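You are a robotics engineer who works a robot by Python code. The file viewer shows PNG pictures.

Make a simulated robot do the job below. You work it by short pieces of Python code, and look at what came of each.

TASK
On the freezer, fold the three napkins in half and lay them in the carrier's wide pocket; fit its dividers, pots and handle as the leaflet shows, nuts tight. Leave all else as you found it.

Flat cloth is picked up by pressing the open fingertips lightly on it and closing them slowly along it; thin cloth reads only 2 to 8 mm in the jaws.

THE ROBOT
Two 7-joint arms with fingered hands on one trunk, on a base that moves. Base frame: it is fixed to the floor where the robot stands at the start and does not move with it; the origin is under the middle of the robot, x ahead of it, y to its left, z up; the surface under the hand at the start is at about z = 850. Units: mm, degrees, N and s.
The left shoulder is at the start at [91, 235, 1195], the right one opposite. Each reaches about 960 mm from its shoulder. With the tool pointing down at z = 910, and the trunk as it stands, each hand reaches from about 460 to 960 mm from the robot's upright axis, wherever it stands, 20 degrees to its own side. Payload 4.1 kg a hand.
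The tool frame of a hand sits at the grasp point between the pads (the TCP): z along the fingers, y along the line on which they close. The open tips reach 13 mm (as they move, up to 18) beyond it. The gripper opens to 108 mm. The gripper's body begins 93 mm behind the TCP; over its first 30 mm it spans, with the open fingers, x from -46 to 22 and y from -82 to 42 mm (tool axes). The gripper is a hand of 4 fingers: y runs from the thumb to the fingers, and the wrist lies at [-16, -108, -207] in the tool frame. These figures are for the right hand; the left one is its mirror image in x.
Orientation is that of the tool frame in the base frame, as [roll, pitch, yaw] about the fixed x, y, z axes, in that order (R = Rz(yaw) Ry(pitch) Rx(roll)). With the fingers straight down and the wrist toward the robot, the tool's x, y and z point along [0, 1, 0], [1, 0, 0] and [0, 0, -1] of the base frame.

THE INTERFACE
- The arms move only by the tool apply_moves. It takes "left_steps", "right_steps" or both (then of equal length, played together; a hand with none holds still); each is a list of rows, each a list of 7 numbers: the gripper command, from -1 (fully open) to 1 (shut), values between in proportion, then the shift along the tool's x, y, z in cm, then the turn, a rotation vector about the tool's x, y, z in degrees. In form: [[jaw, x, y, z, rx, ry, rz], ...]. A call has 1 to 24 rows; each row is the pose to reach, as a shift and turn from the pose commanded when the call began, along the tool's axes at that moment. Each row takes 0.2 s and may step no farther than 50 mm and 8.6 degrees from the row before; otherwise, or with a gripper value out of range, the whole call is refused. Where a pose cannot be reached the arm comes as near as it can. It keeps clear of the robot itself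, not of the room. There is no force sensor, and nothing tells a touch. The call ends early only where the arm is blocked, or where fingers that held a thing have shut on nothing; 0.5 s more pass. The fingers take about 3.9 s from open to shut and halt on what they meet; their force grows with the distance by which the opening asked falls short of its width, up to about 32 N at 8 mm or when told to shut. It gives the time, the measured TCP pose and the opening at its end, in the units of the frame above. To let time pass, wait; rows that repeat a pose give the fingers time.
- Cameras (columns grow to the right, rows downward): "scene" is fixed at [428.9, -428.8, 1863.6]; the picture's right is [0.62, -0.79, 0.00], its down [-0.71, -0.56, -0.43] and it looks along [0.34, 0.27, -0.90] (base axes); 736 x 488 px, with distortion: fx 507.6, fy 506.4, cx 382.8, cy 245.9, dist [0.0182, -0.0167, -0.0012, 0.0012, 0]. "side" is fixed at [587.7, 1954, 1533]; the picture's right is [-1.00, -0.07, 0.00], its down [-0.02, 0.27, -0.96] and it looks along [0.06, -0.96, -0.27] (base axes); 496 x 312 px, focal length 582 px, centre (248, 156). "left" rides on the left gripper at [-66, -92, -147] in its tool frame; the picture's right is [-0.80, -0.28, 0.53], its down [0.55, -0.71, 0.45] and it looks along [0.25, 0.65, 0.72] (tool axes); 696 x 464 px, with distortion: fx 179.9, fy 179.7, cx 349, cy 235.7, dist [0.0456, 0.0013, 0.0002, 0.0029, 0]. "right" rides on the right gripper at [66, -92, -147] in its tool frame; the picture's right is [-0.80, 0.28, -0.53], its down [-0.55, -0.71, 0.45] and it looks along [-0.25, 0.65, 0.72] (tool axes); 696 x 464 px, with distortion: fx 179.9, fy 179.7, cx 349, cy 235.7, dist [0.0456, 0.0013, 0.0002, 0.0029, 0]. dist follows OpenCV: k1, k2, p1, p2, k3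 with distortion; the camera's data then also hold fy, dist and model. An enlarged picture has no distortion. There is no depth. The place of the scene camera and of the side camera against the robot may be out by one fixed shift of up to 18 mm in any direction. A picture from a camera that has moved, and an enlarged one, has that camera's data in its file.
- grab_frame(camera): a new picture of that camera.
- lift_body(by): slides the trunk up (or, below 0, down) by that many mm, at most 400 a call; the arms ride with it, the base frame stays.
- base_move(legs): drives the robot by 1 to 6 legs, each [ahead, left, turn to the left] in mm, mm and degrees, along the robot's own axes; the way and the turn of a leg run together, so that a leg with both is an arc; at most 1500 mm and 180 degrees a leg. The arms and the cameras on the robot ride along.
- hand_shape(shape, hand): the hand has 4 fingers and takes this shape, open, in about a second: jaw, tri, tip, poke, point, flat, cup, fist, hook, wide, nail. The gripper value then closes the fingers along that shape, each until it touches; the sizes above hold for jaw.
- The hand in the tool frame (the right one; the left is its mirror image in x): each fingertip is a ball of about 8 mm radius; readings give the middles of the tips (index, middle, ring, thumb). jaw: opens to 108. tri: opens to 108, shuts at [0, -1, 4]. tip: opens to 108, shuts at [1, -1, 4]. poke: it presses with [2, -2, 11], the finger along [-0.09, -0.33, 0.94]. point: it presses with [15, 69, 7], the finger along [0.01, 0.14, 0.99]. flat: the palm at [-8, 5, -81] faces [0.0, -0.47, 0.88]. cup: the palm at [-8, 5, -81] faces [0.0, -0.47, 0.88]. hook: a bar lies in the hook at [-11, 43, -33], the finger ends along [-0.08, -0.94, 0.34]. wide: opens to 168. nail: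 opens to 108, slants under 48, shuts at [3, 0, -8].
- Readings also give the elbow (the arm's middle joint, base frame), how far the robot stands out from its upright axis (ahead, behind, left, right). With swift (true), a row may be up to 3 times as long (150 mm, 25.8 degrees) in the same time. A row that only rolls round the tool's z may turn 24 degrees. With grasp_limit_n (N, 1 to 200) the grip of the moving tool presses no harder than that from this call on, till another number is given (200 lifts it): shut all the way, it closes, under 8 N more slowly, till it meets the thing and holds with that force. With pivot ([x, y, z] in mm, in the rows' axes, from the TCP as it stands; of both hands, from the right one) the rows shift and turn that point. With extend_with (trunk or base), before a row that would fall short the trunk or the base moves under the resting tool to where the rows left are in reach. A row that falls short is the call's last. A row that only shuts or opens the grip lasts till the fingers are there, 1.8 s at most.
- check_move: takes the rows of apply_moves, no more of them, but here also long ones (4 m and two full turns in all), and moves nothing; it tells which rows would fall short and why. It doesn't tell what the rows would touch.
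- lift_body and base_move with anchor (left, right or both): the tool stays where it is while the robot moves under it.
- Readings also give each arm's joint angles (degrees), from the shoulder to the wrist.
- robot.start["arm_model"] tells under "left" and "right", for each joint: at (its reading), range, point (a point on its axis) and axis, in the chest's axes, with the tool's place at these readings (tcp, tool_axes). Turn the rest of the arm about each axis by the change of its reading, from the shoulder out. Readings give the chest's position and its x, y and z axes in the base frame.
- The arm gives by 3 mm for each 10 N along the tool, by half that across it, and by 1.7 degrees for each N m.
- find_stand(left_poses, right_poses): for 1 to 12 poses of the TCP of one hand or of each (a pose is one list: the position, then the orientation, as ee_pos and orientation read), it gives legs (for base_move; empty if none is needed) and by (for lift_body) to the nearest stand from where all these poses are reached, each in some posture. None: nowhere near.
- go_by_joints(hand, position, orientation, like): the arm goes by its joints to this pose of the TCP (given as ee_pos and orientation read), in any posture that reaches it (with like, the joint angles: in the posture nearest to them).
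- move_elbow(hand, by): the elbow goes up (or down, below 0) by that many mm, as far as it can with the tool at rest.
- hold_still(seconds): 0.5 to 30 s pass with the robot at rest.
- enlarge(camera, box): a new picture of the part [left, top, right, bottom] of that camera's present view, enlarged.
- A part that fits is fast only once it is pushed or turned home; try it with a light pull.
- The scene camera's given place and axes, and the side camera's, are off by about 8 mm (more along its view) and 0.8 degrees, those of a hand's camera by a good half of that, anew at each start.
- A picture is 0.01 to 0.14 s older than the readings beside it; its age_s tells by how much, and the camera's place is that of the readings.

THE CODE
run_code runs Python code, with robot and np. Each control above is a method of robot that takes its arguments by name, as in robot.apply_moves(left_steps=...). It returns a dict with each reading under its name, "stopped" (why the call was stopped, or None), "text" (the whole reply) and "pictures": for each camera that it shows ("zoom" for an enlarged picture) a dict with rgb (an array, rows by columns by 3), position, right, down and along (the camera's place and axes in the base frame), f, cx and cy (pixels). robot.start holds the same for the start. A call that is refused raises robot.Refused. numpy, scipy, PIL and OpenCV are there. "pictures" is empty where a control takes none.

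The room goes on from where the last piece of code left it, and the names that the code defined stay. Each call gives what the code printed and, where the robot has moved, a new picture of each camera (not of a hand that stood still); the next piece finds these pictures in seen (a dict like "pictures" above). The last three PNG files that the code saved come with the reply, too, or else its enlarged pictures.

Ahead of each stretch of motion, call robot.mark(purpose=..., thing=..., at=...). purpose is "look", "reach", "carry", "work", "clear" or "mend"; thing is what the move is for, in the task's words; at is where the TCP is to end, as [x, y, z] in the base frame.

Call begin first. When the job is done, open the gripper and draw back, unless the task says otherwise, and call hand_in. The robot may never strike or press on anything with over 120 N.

Request:
begin()

```text
The code runs in /workdir/runs/start0.
t: 0.0
left_ee_pos: [461.3, 157.1, 1038.1]
left_orientation: [-180.0, 0.0, 90.0]
left_width: 107.5
left_shape: jaw
left_fingertips: [[-8.8, 61.2, 3.3], [9.7, 60.4, 3.9], [28.0, 61.9, -0.2], [6.6, -61.0, 2.1]]
left_joint angles: [73.9, 64.3, -49.1, 136.5, -113.2, 97.7, -97.2]
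left_elbow: [363.0, 504.0, 1218.0]
right_ee_pos: [579.9, -229.5, 1053.3]
right_orientation: [-180.0, -0.1, 90.1]
right_width: 107.9
right_shape: jaw
right_fingertips: [[8.8, 61.2, 3.5], [-9.6, 62.8, 4.5], [-28.1, 61.7, 0.4], [-7.2, -60.9, 2.2]]
right_joint angles: [57.6, 64.0, -30.0, 115.7, -118.2, 94.0, -128.0]
right_elbow: [334.0, -529.0, 1151.0]
trunk travel left (down, up): [-686.0, 254.0]
robot x, y, heading: [1.1, -1.6, -0.0]
stands out: [660.0, 290.0, 580.0, 610.0]
chest position: [4.6, -0.3, 1179.4]
chest axes: [[1.0, 0.0, -0.0039], [0.0, 1.0, 0.0003], [0.0039, -0.0003, 1.0]]
at 0 s; pictures: scene, right, left, side
```

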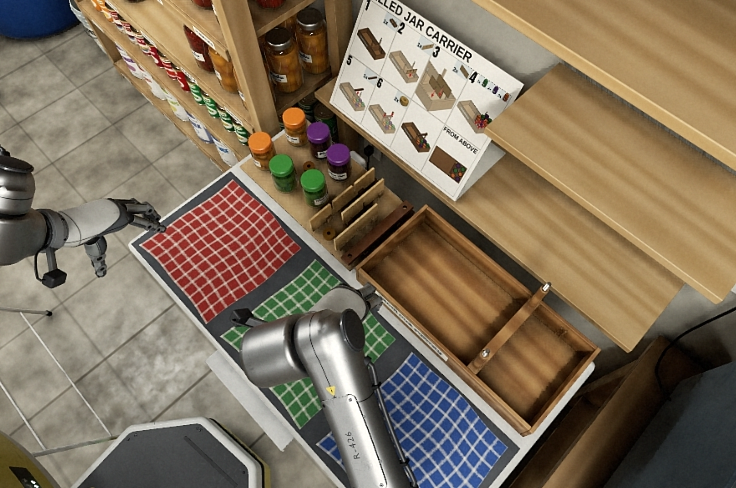

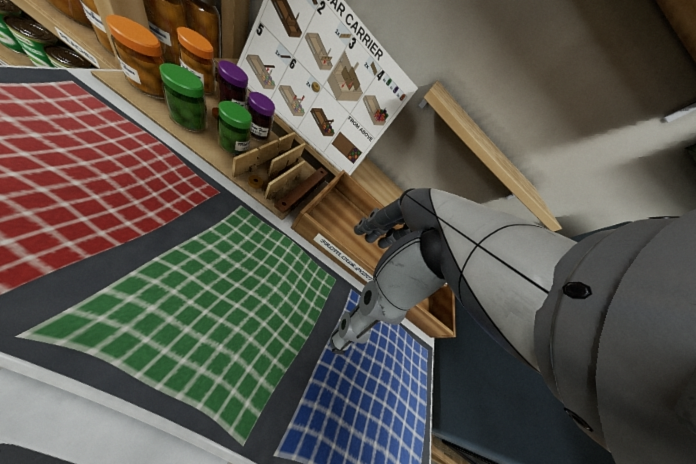

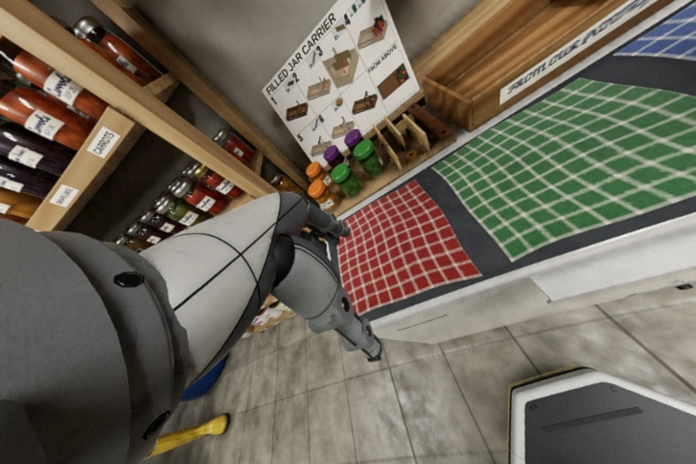

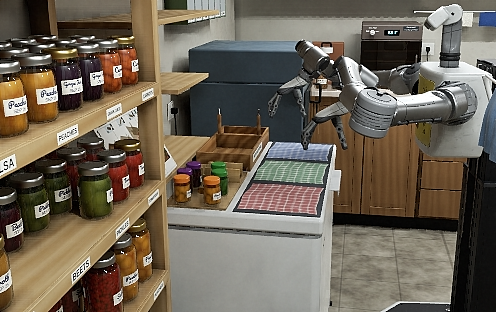

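```python
from PIL import Image
import cv2, json
def sv(p,name): Image.fromarray(p['rgb'] if isinstance(p,dict) else p).save(name)
def zoom(cam,box,name):
    r=robot.enlarge(camera=cam,box=box); p=r['pictures']['zoom']; sv(p,name); return p
z1=zoom('scene',[320,0,530,210],'a.png')
z2=zoom('scene',[230,90,430,280],'b.png')
z3=zoom('scene',[340,190,620,450],'c.png')
print({k:(v if k!='rgb' else v.shape) for k,v in z1.items()})
print(robot.start.keys())
print({k:(v if k!='rgb' else v.shape) for k,v in robot.start['pictures']['scene'].items()})
print(robot.start['arm_model'])
```

```text
{'position': array([ 428.9, -428.8, 1863.6]), 'right': array([ 0.6167, -0.7872,  0.    ]), 'down': array([-0.7106, -0.5566, -0.4304]), 'along': array([ 0.3388,  0.2654, -0.9027]), 'f': 1178.8, 'cx': 270.3, 'cy': 569.6, 'age_s': 0.119, 'rgb': (486, 736, 3)}
dict_keys(['stopped', 'text', 't', 'left_ee_pos', 'left_orientation', 'left_width', 'left_shape', 'left_fingertips', 'left_joint angles', 'left_elbow', 'right_ee_pos', 'right_orientation', 'right_width', 'right_shape', 'right_fingertips', 'right_joint angles', 'right_elbow', 'trunk travel left (down, up)', 'robot x, y, heading', 'stands out', 'chest position', 'chest axes', 'pictures', 'arm_model'])
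{'position': array([ 428.9, -428.8, 1863.6]), 'right': array([ 0.6167, -0.7872,  0.    ]), 'down': array([-0.7106, -0.5566, -0.4304]), 'along': array([ 0.3388,  0.2654, -0.9027]), 'f': 507.6, 'cx': 382.8, 'cy': 245.9, 'fy': 506.4, 'dist': array([ 0.0182, -0.0167, -0.0012,  0.0012,  0.    ]), 'model': 'radial', 'age_s': 0.119, 'rgb': (488, 736, 3)}
{'left': {'at': [73.85, 64.35, -49.05, 136.49, -113.19, 97.72, -97.2], 'range': [[-66.0, 170.0], [-23.0, 147.0], [-147.0, 147.0], [2.0, 144.0], [-164.0, 164.0], [-115.0, 115.0], [-172.0, 172.0]], 'point': [[65.4, 166.0, 0.5], [86.3, 234.9, 15.6], [161.3, 321.8, 20.0], [358.8, 504.6, 39.9], [391.1, 402.8, 67.0], [343.6, 173.9, 68.7], [377.0, 173.9, 25.0]], 'axis': [[0.0011, -0.9554, -0.2953], [0.2745, -0.2836, 0.9188], [-0.653, -0.7564, -0.0384], [0.2552, -0.1721, -0.9514], [-0.0173, 0.9831, -0.1824], [0.7881, 0.1257, 0.6025], [-0.6074, 0.0002, 0.7944]], 'slides': [False, False, False, False, False, False, False], 'tcp': [453.3, 157.7, -137.5], 'tool_axes': [[-0.0001, 1.0, -0.0003], [1.0, 0.0001, 0.007], [0.007, -0.0003, -1.0]]}, 'right': {'at': [57.56, 64.02, -30.04, 115.71, -118.22, 94.01, -127.97], 'range': [[-66.0, 170.0], [-23.0, 147.0], [-147.0, 147.0], [2.0, 144.0], [-164.0, 164.0], [-115.0, 115.0], [-172.0, 172.0]], 'point': [[65.4, -165.3, 0.6], [83.7, -235.9, 10.3], [150.1, -328.4, -4.9], [329.3, -529.0, -27.4], [403.2, -462.1, 19.8], [462.0, -245.5, 84.9], [495.4, -245.4, 41.3]], 'axis': [[-0.0011, -0.9553, 0.2958], [-0.5333, -0.2496, -0.8083], [0.5779, -0.8053, -0.1326], [-0.2679, -0.3406, 0.9013], [0.4439, 0.7866, 0.4292], [-0.6268, 0.6148, -0.4786], [0.6077, 0.0014, -0.7941]], 'slides': [False, False, False, False, False, False, False], 'tcp': [571.7, -229.0, -121.2], 'tool_axes': [[-0.0012, 1.0, 0.0008], [1.0, 0.0012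, 0.0074], [0.0074, 0.0008, -1.0]]}}
at 0 s; pictures: a.png, b.png, c.png
```

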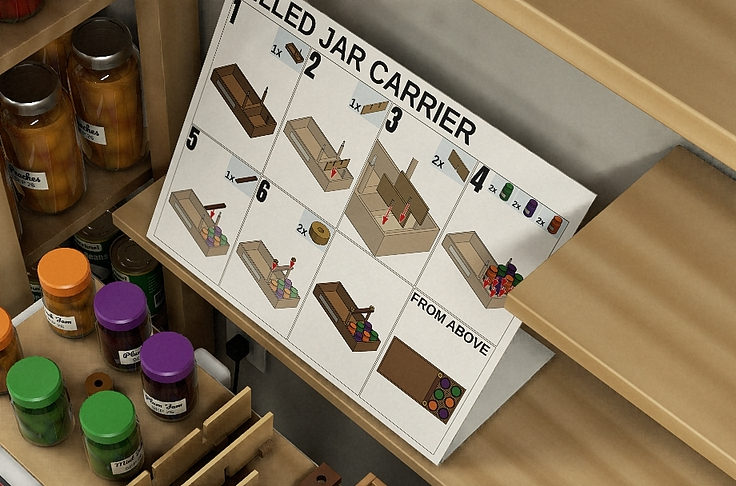

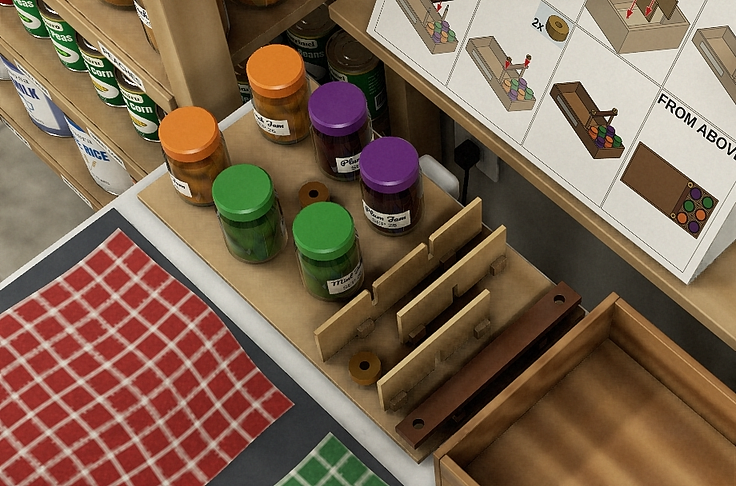

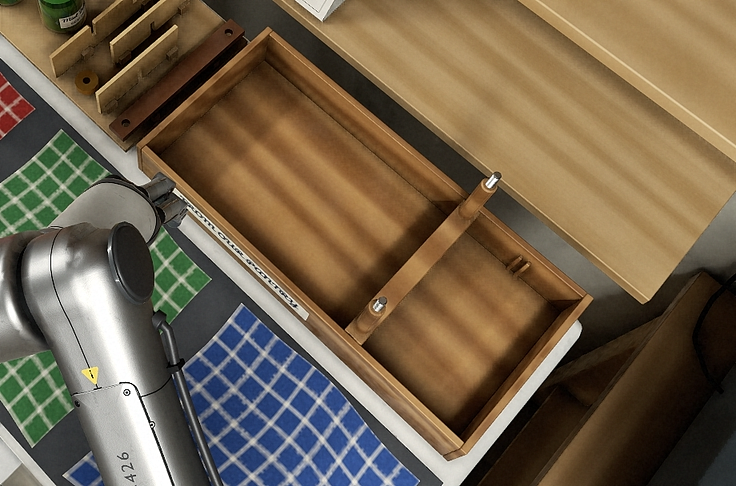

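```python
z1=zoom('scene',[335,0,458,82],'a.png')
z2=zoom('scene',[400,40,523,122],'b.png')
z3=zoom('scene',[390,110,513,192],'c.png')
```

```text
at 0 s; pictures: a.png, b.png, c.png
```

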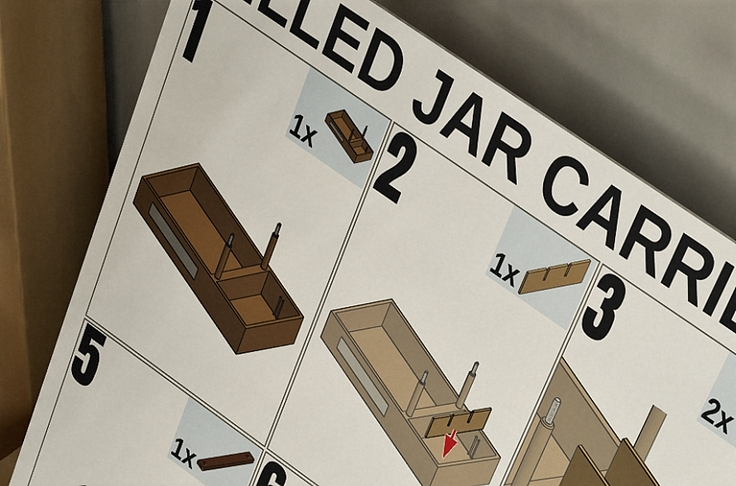

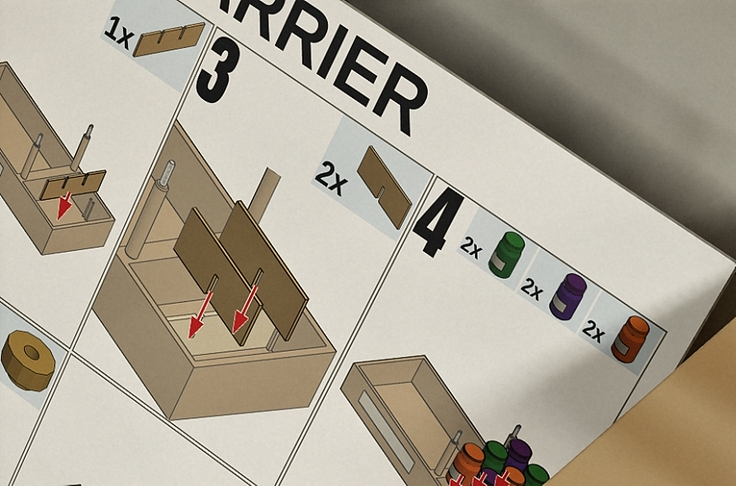

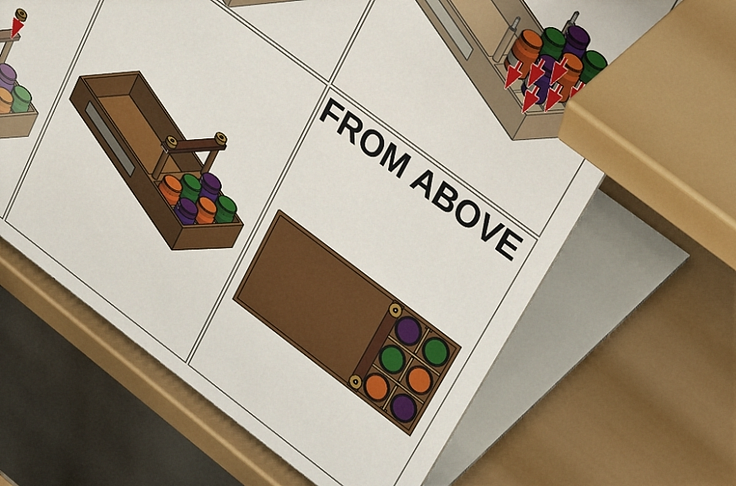

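```python
z1=zoom('scene',[325,65,448,147],'a.png')
z2=zoom('scene',[295,160,418,272],'b.png')
z3=zoom('scene',[460,270,610,400],'c.png')
```

```text
at 0 s; pictures: a.png, b.png, c.png
```

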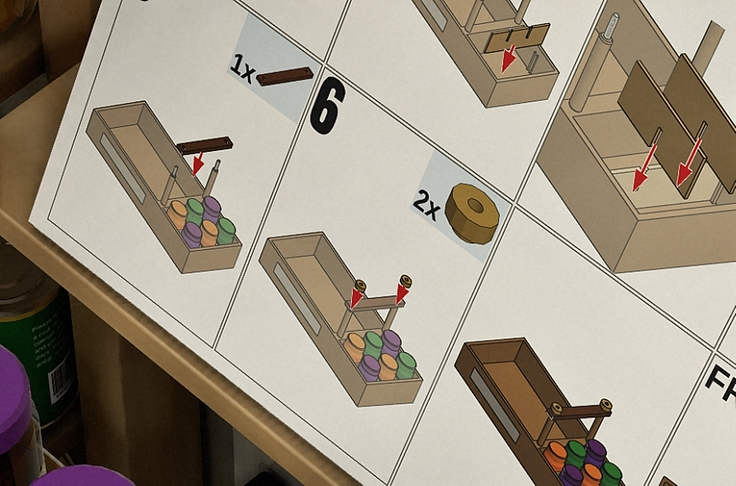

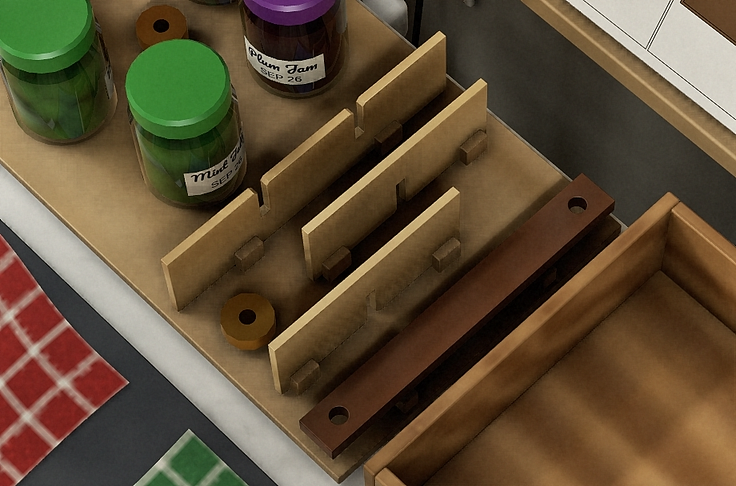

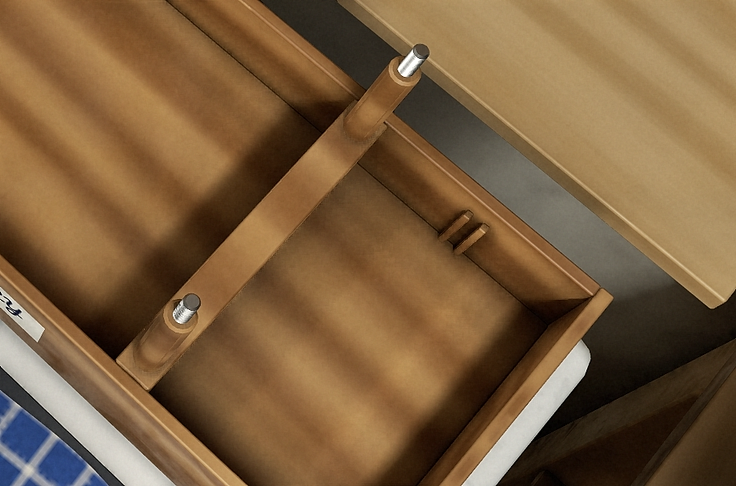

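```python
s1=zoom('side',[160,95,290,215],'a.png')
s2=zoom('right',[100,0,360,230],'b.png')
s3=zoom('left',[290,60,480,220],'c.png')
for p in (s1,s2,s3): print({k:(v if k!='rgb' else v.shape) for k,v in p.items()})
```

```text
{'position': array([ 587.7, 1954. , 1533. ]), 'right': array([-0.9978, -0.0663,  0.    ]), 'down': array([-0.0177,  0.2658, -0.9639]), 'along': array([ 0.0639, -0.9617, -0.2664]), 'f': 1513.7, 'cx': 307.8, 'cy': 158.6, 'age_s': 0.12, 'rgb': (312, 496, 3)}
{'position': array([ 487.1, -164.8, 1200.9]), 'right': array([ 0.2837, -0.7981,  0.5316]), 'down': array([-0.7051, -0.5492, -0.4486]), 'along': array([ 0.65  , -0.2475, -0.7186]), 'f': 384.9, 'cx': 585.4, 'cy': 471.1, 'age_s': 0.124, 'rgb': (460, 696, 3)}
{'position': array([ 368.6,   91.6, 1185.4]), 'right': array([-0.2832, -0.7978, -0.5323]), 'down': array([-0.7056,  0.5491, -0.4477]), 'along': array([ 0.6495,  0.2488, -0.7185]), 'f': 539.5, 'cx': 245.4, 'cy': 505.5, 'age_s': 0.119, 'rgb': (460, 696, 3)}
at 0 s; pictures: a.png, b.png, c.png
```

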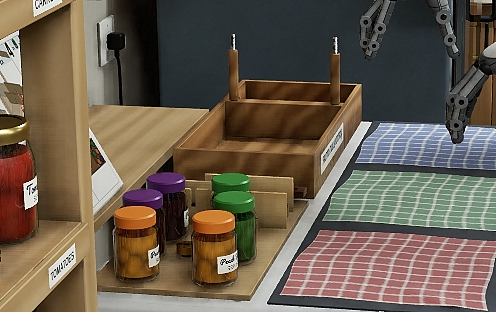

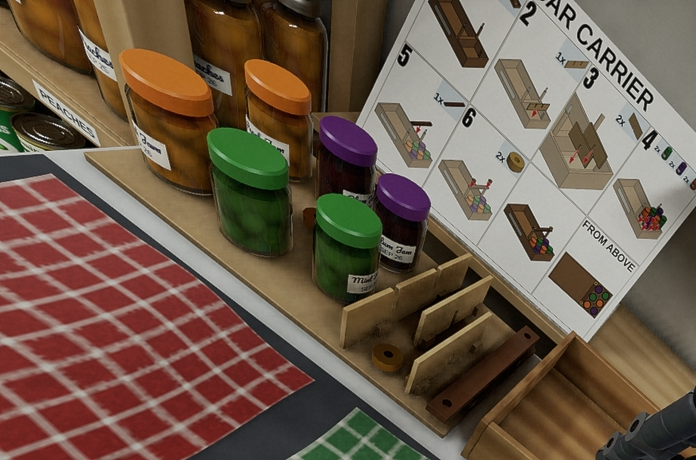

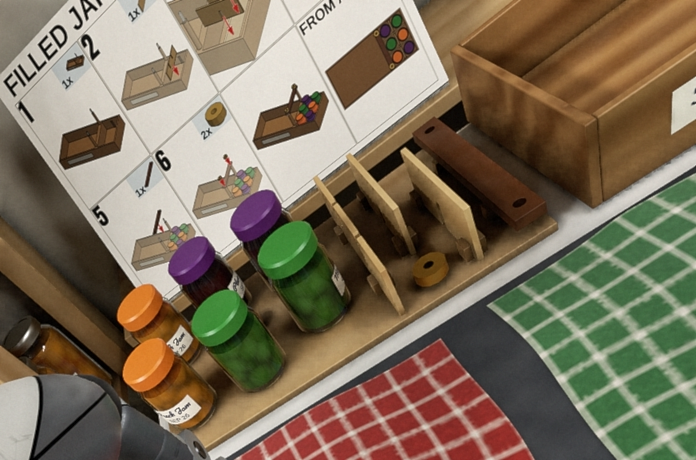

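```python
import numpy as np, cv2, pickle, os
from scipy.spatial.transform import Rotation as Rot
from scipy.optimize import least_squares
np.set_printoptions(precision=1,suppress=True,linewidth=160)
def camR(p):
    M=np.array([p['right'],p['down'],p['along']],float)
    U,S,Vt=np.linalg.svd(M); return U@Vt
def K_(p): return np.array([[p['f'],0,p['cx']],[0,p.get('fy',p['f']),p['cy']],[0,0,1.]])
def D_(p): return np.array(p['dist'],float) if p.get('dist') is not None else np.zeros(5)
def proj(p,X):
    X=np.atleast_2d(np.array(X,float)); Xc=(X-p['position'])@camR(p).T
    uv,_=cv2.projectPoints(Xc.reshape(-1,1,3),np.zeros(3),np.zeros(3),K_(p),D_(p)); return uv.reshape(-1,2)
def ray(p,uv):
    u=cv2.undistortPointsIter(np.array(uv,float).reshape(-1,1,2),K_(p),D_(p),None,None,(3,100,1e-9)).reshape(-1,2)
    d=np.c_[u,np.ones(len(u))]@camR(p); return d/np.linalg.norm(d,axis=1)[:,None]
def onz(p,uv,z):
    d=ray(p,uv); t=(z-p['position'][2])/d[:,2]; return p['position']+d*t[:,None]
def tri(obs):
    A=np.zeros((3,3));b=np.zeros(3)
    for p,uv in obs:
        d=ray(p,uv)[0]; M=np.eye(3)-np.outer(d,d); A+=M; b+=M@p['position']
    X=np.linalg.solve(A,b)
    return X,[np.linalg.norm(np.cross(X-p['position'],ray(p,uv)[0])).round(1) for p,uv in obs]
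S0=robot.start['pictures']
sc=S0['scene']
for n,uv in dict(red=[(233,180),(302,249),(207,323),(141,245)],green=[(315,259),(395,338),(299,429),(221,336)],blue=[(412,352),(507,447),(316,445)]).items():
    print(n,onz(sc,uv,850))
print('carrier',onz(sc,[(425,205),(600,350),(527,432),(356,268)],925))
# big stitched picture of the scene camera
def stitch(cam,box,scale=5):
    base=robot.grab_frame(camera=cam)['pictures'][cam]
    H,W=base['rgb'].shape[:2]
    f=base['f']*scale
    l,t,r,b=box
    out=dict(position=base['position'],right=base['right'],down=base['down'],along=base['along'],f=f,cx=(base['cx']-l)*scale,cy=(base['cy']-t)*scale)
    img=np.zeros((int((b-t)*scale),int((r-l)*scale),3),np.uint8)
    tw,th=W/scale,H/scale
    nx=int(np.ceil((r-l)/(tw*0.88)));ny=int(np.ceil((b-t)/(th*0.88)))
    for j in range(ny):
        for i in range(nx):
            x0=l+(r-l-tw)*(i/(nx-1) if nx>1 else .5); y0=t+(b-t-th)*(j/(ny-1) if ny>1 else .5)
            bx=[int(max(0,x0)),int(max(0,y0)),int(min(W,x0+tw+1)),int(min(H,y0+th+1))]
            z=robot.enlarge(camera=cam,box=bx)['pictures']['zoom']
            Hm=K_(out)@camR(out)@camR(z).T@np.linalg.inv(K_(z))
            w=cv2.warpPerspective(z['rgb'],Hm,img.shape[1::-1],flags=cv2.INTER_CUBIC)
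            m=cv2.warpPerspective(np.full(z['rgb'].shape[:2],255,np.uint8),Hm,img.shape[1::-1],flags=cv2.INTER_NEAREST)
            m=cv2.erode(m,np.ones((7,7),np.uint8))>0
            img[m]=w[m]
    out['rgb']=img
    return out
import time
t=time.time()
SC0=stitch('scene',[100,80,640,488],5); print(time.time()-t, SC0['rgb'].shape)
sv(SC0,'sc0.png')
print(robot.grab_frame(camera='scene')['text'])
```

```text
red [[727.2 253.3 850. ]
 [693.4   4.8 850. ]
 [446.9  45.6 850. ]
 [481.2 291.1 850. ]]
green [[ 692.9  -33.7  850. ]
 [ 660.7 -278.7  850. ]
 [ 410.  -242.7  850. ]
 [ 445.3    3.   850. ]]
blue [[ 659.  -323.   850. ]
 [ 624.9 -567.7  850. ]
 [ 408.6 -286.6  850. ]]
carrier [[ 912.7 -163.9  925. ]
 [ 860.6 -603.2  925. ]
 [ 652.6 -571.7  925. ]
 [ 709.2 -140.9  925. ]]
15.389364242553711 (2040, 2700, 3)
taken
at 0 s; pictures: 037_zoom.png, 038_zoom.png, 039_zoom.png
```

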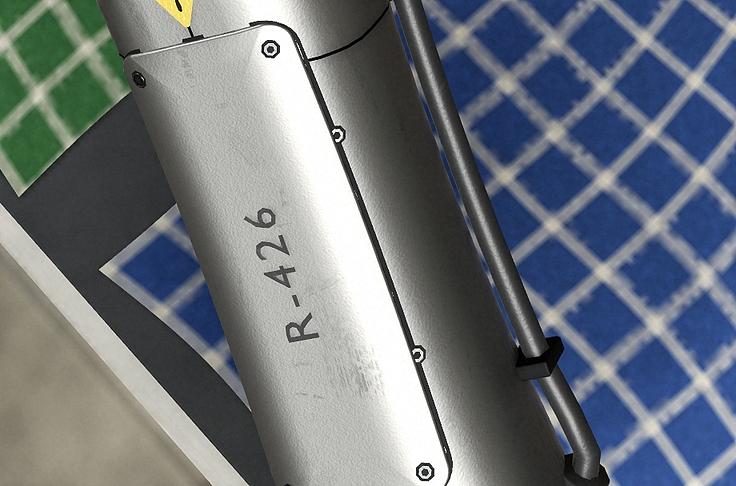

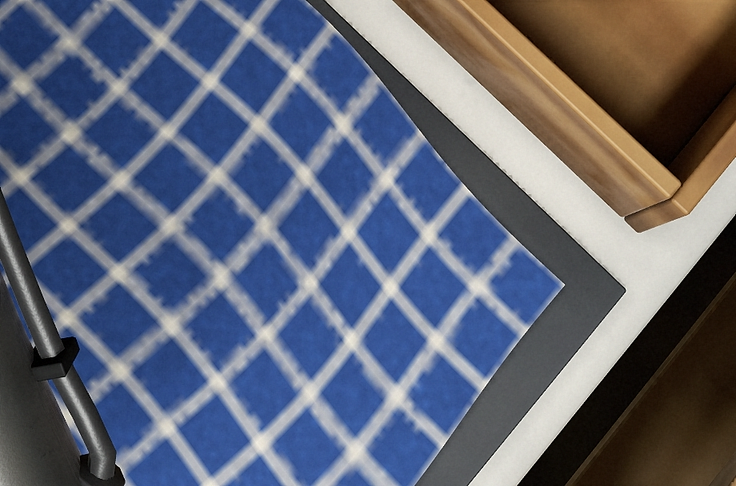

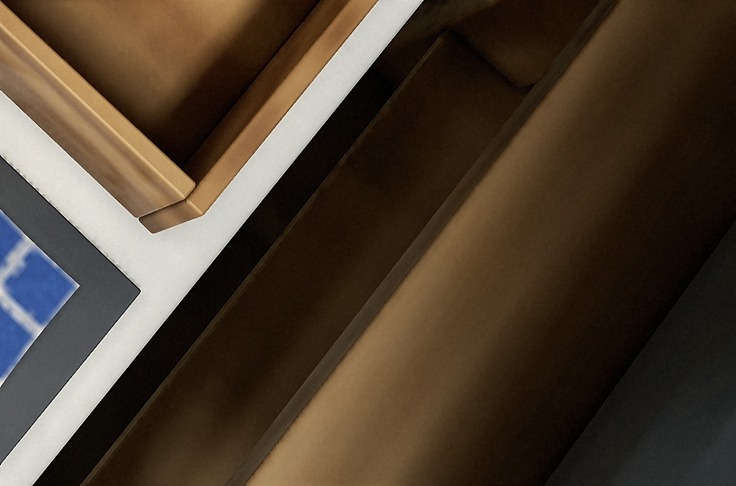

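View /workdir/runs/start0/sc0.png

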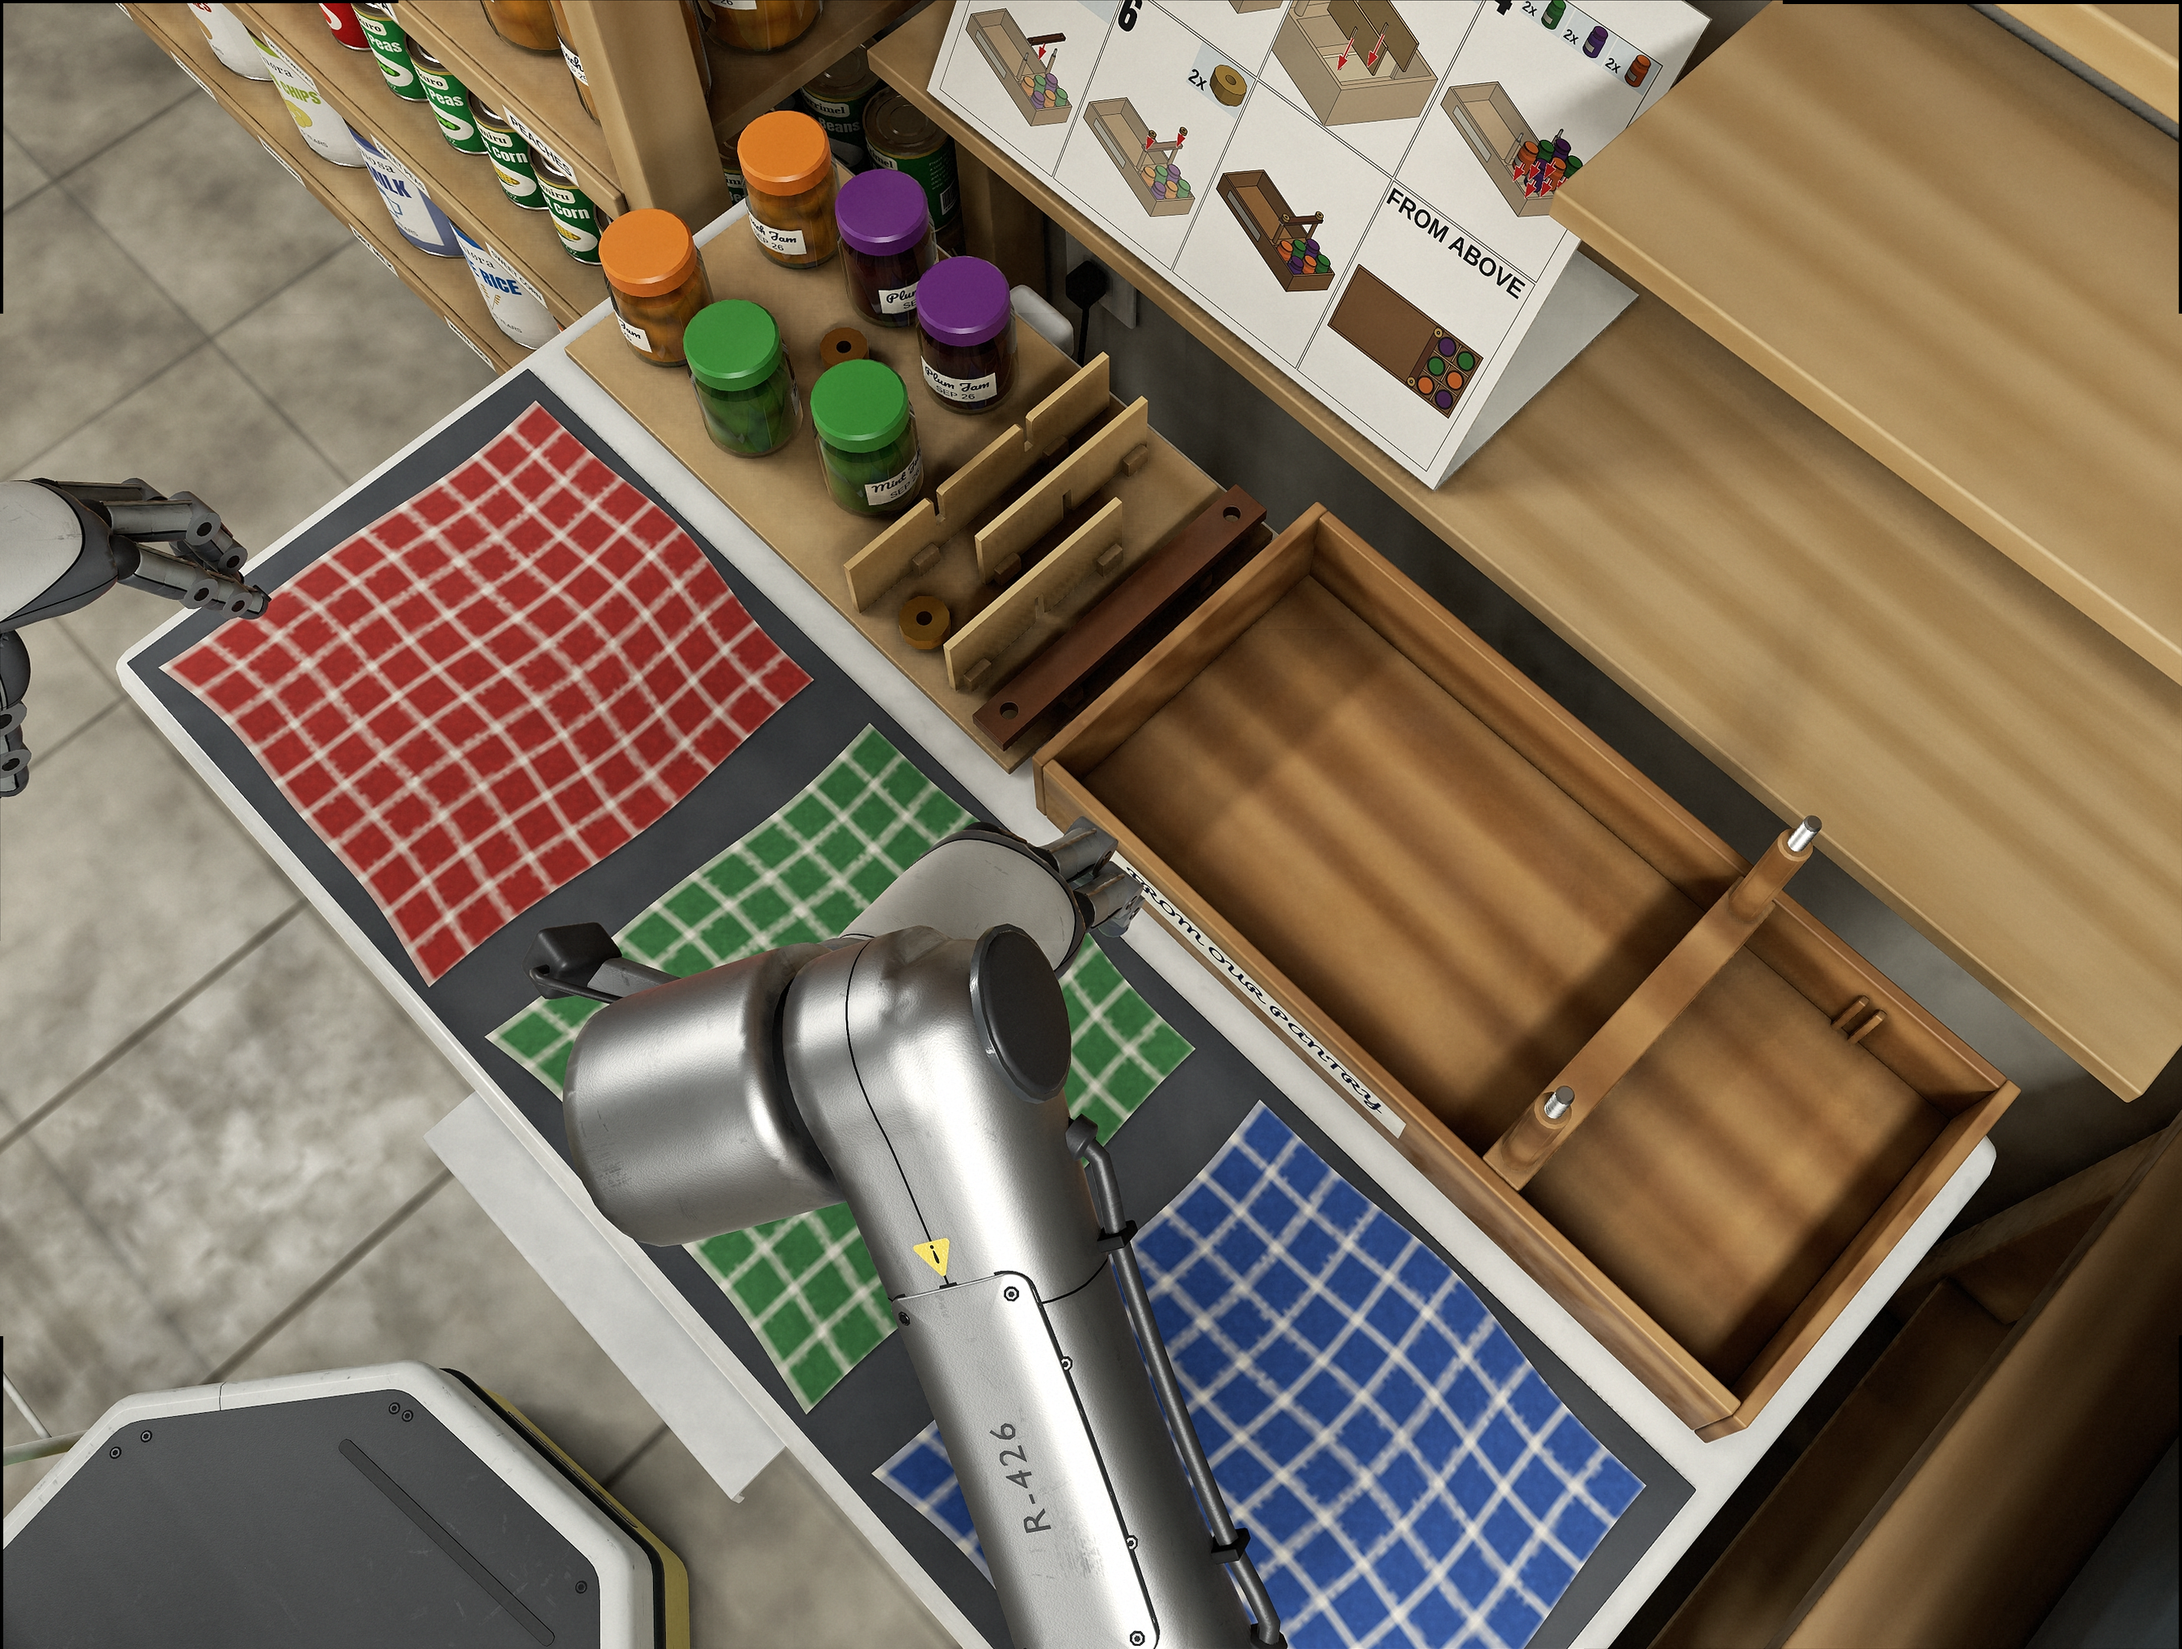

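```python
SD0=stitch('side',[150,30,370,240],6); sv(SD0,'sd0.png')
R0=stitch('right',[0,0,480,464],4); sv(R0,'r0.png')
L0=stitch('left',[270,0,696,400],4); sv(L0,'l0.png')
print(os.listdir('.'))
sv(np.zeros((8,8,3),np.uint8),'n1.png')
```

```text
['sc0.png', 'now.json', '.link', '.new', 'a.png', '.mark', 'c.png', '.shown', 'l0.png', 'printed.txt', 'pics', 'r0.png', 'sd0.png', 'b.png']
at 0 s; pictures: r0.png, l0.png, n1.png
```

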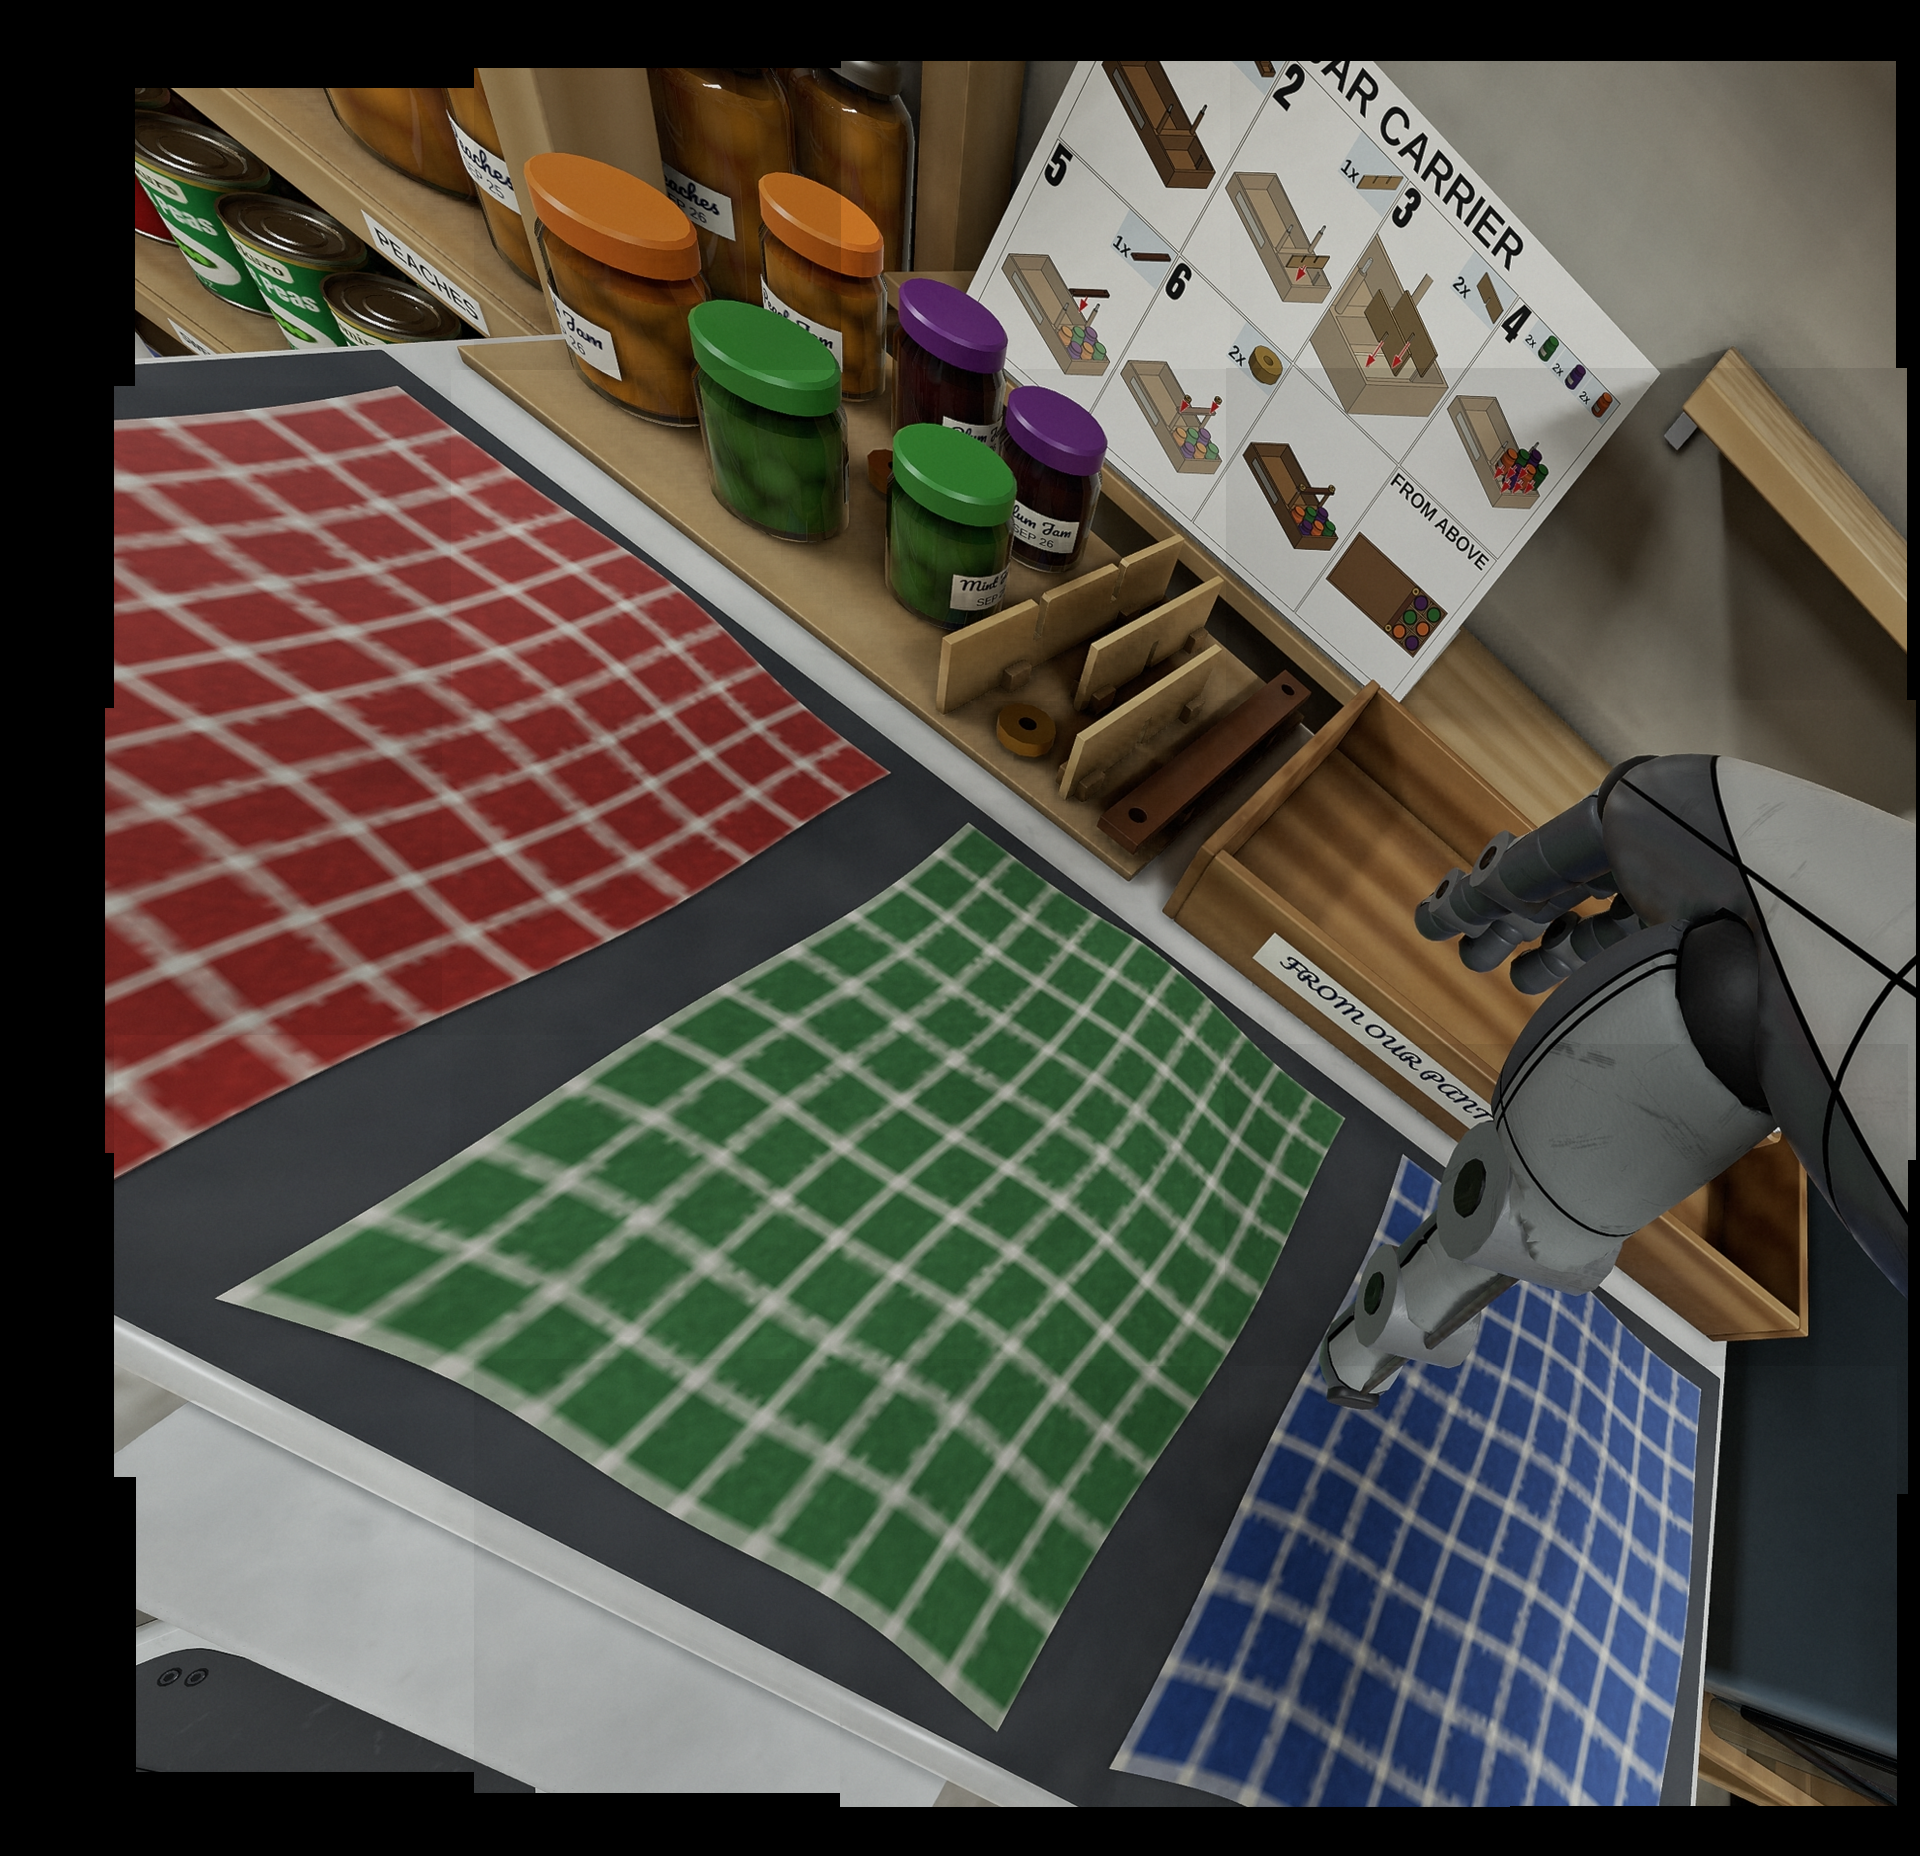

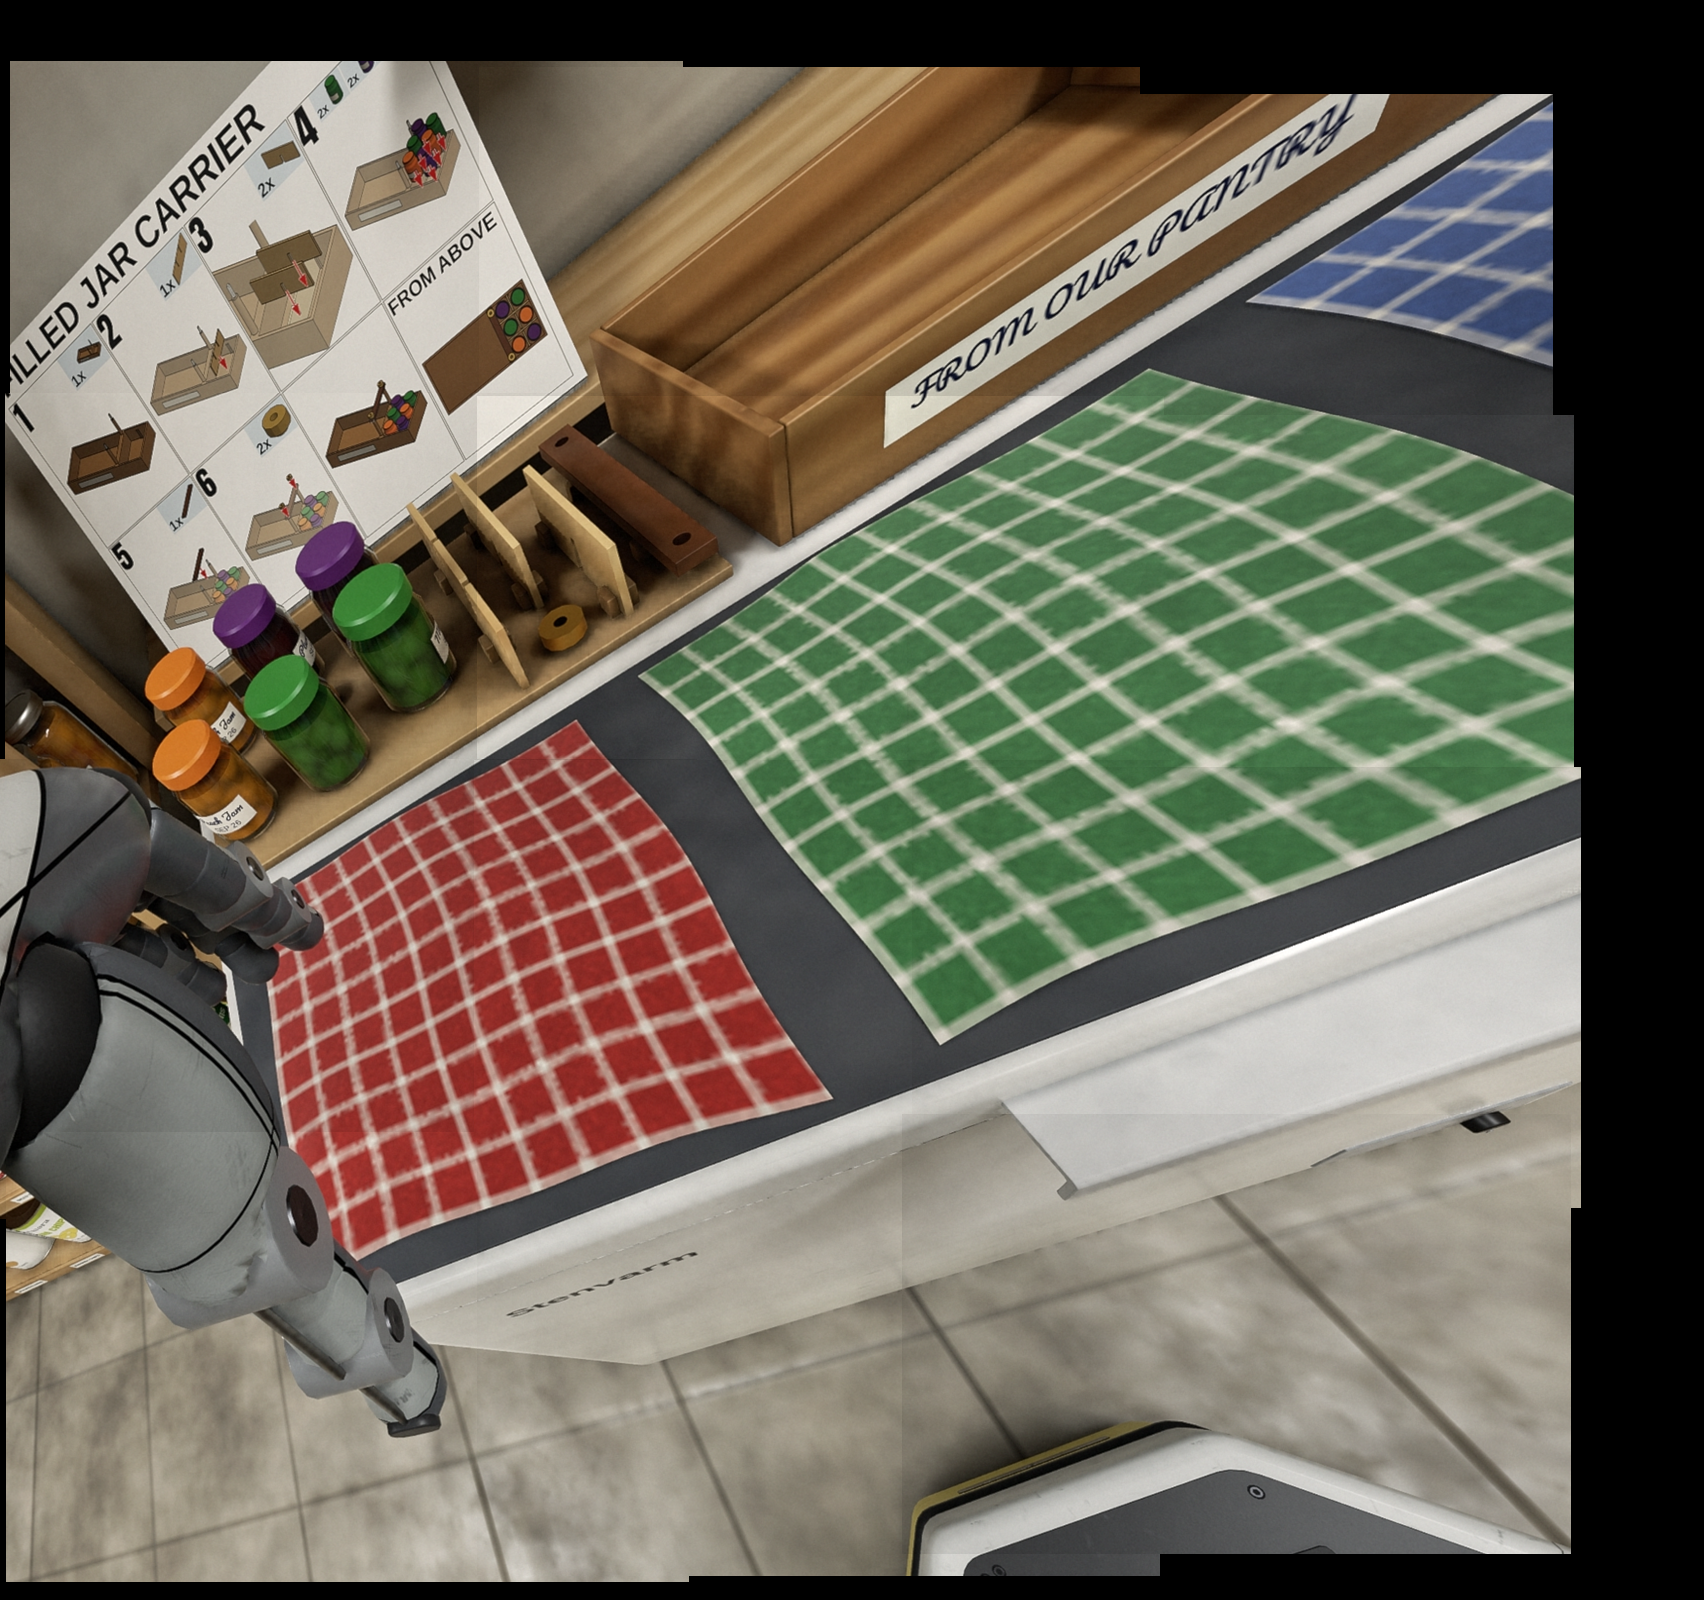

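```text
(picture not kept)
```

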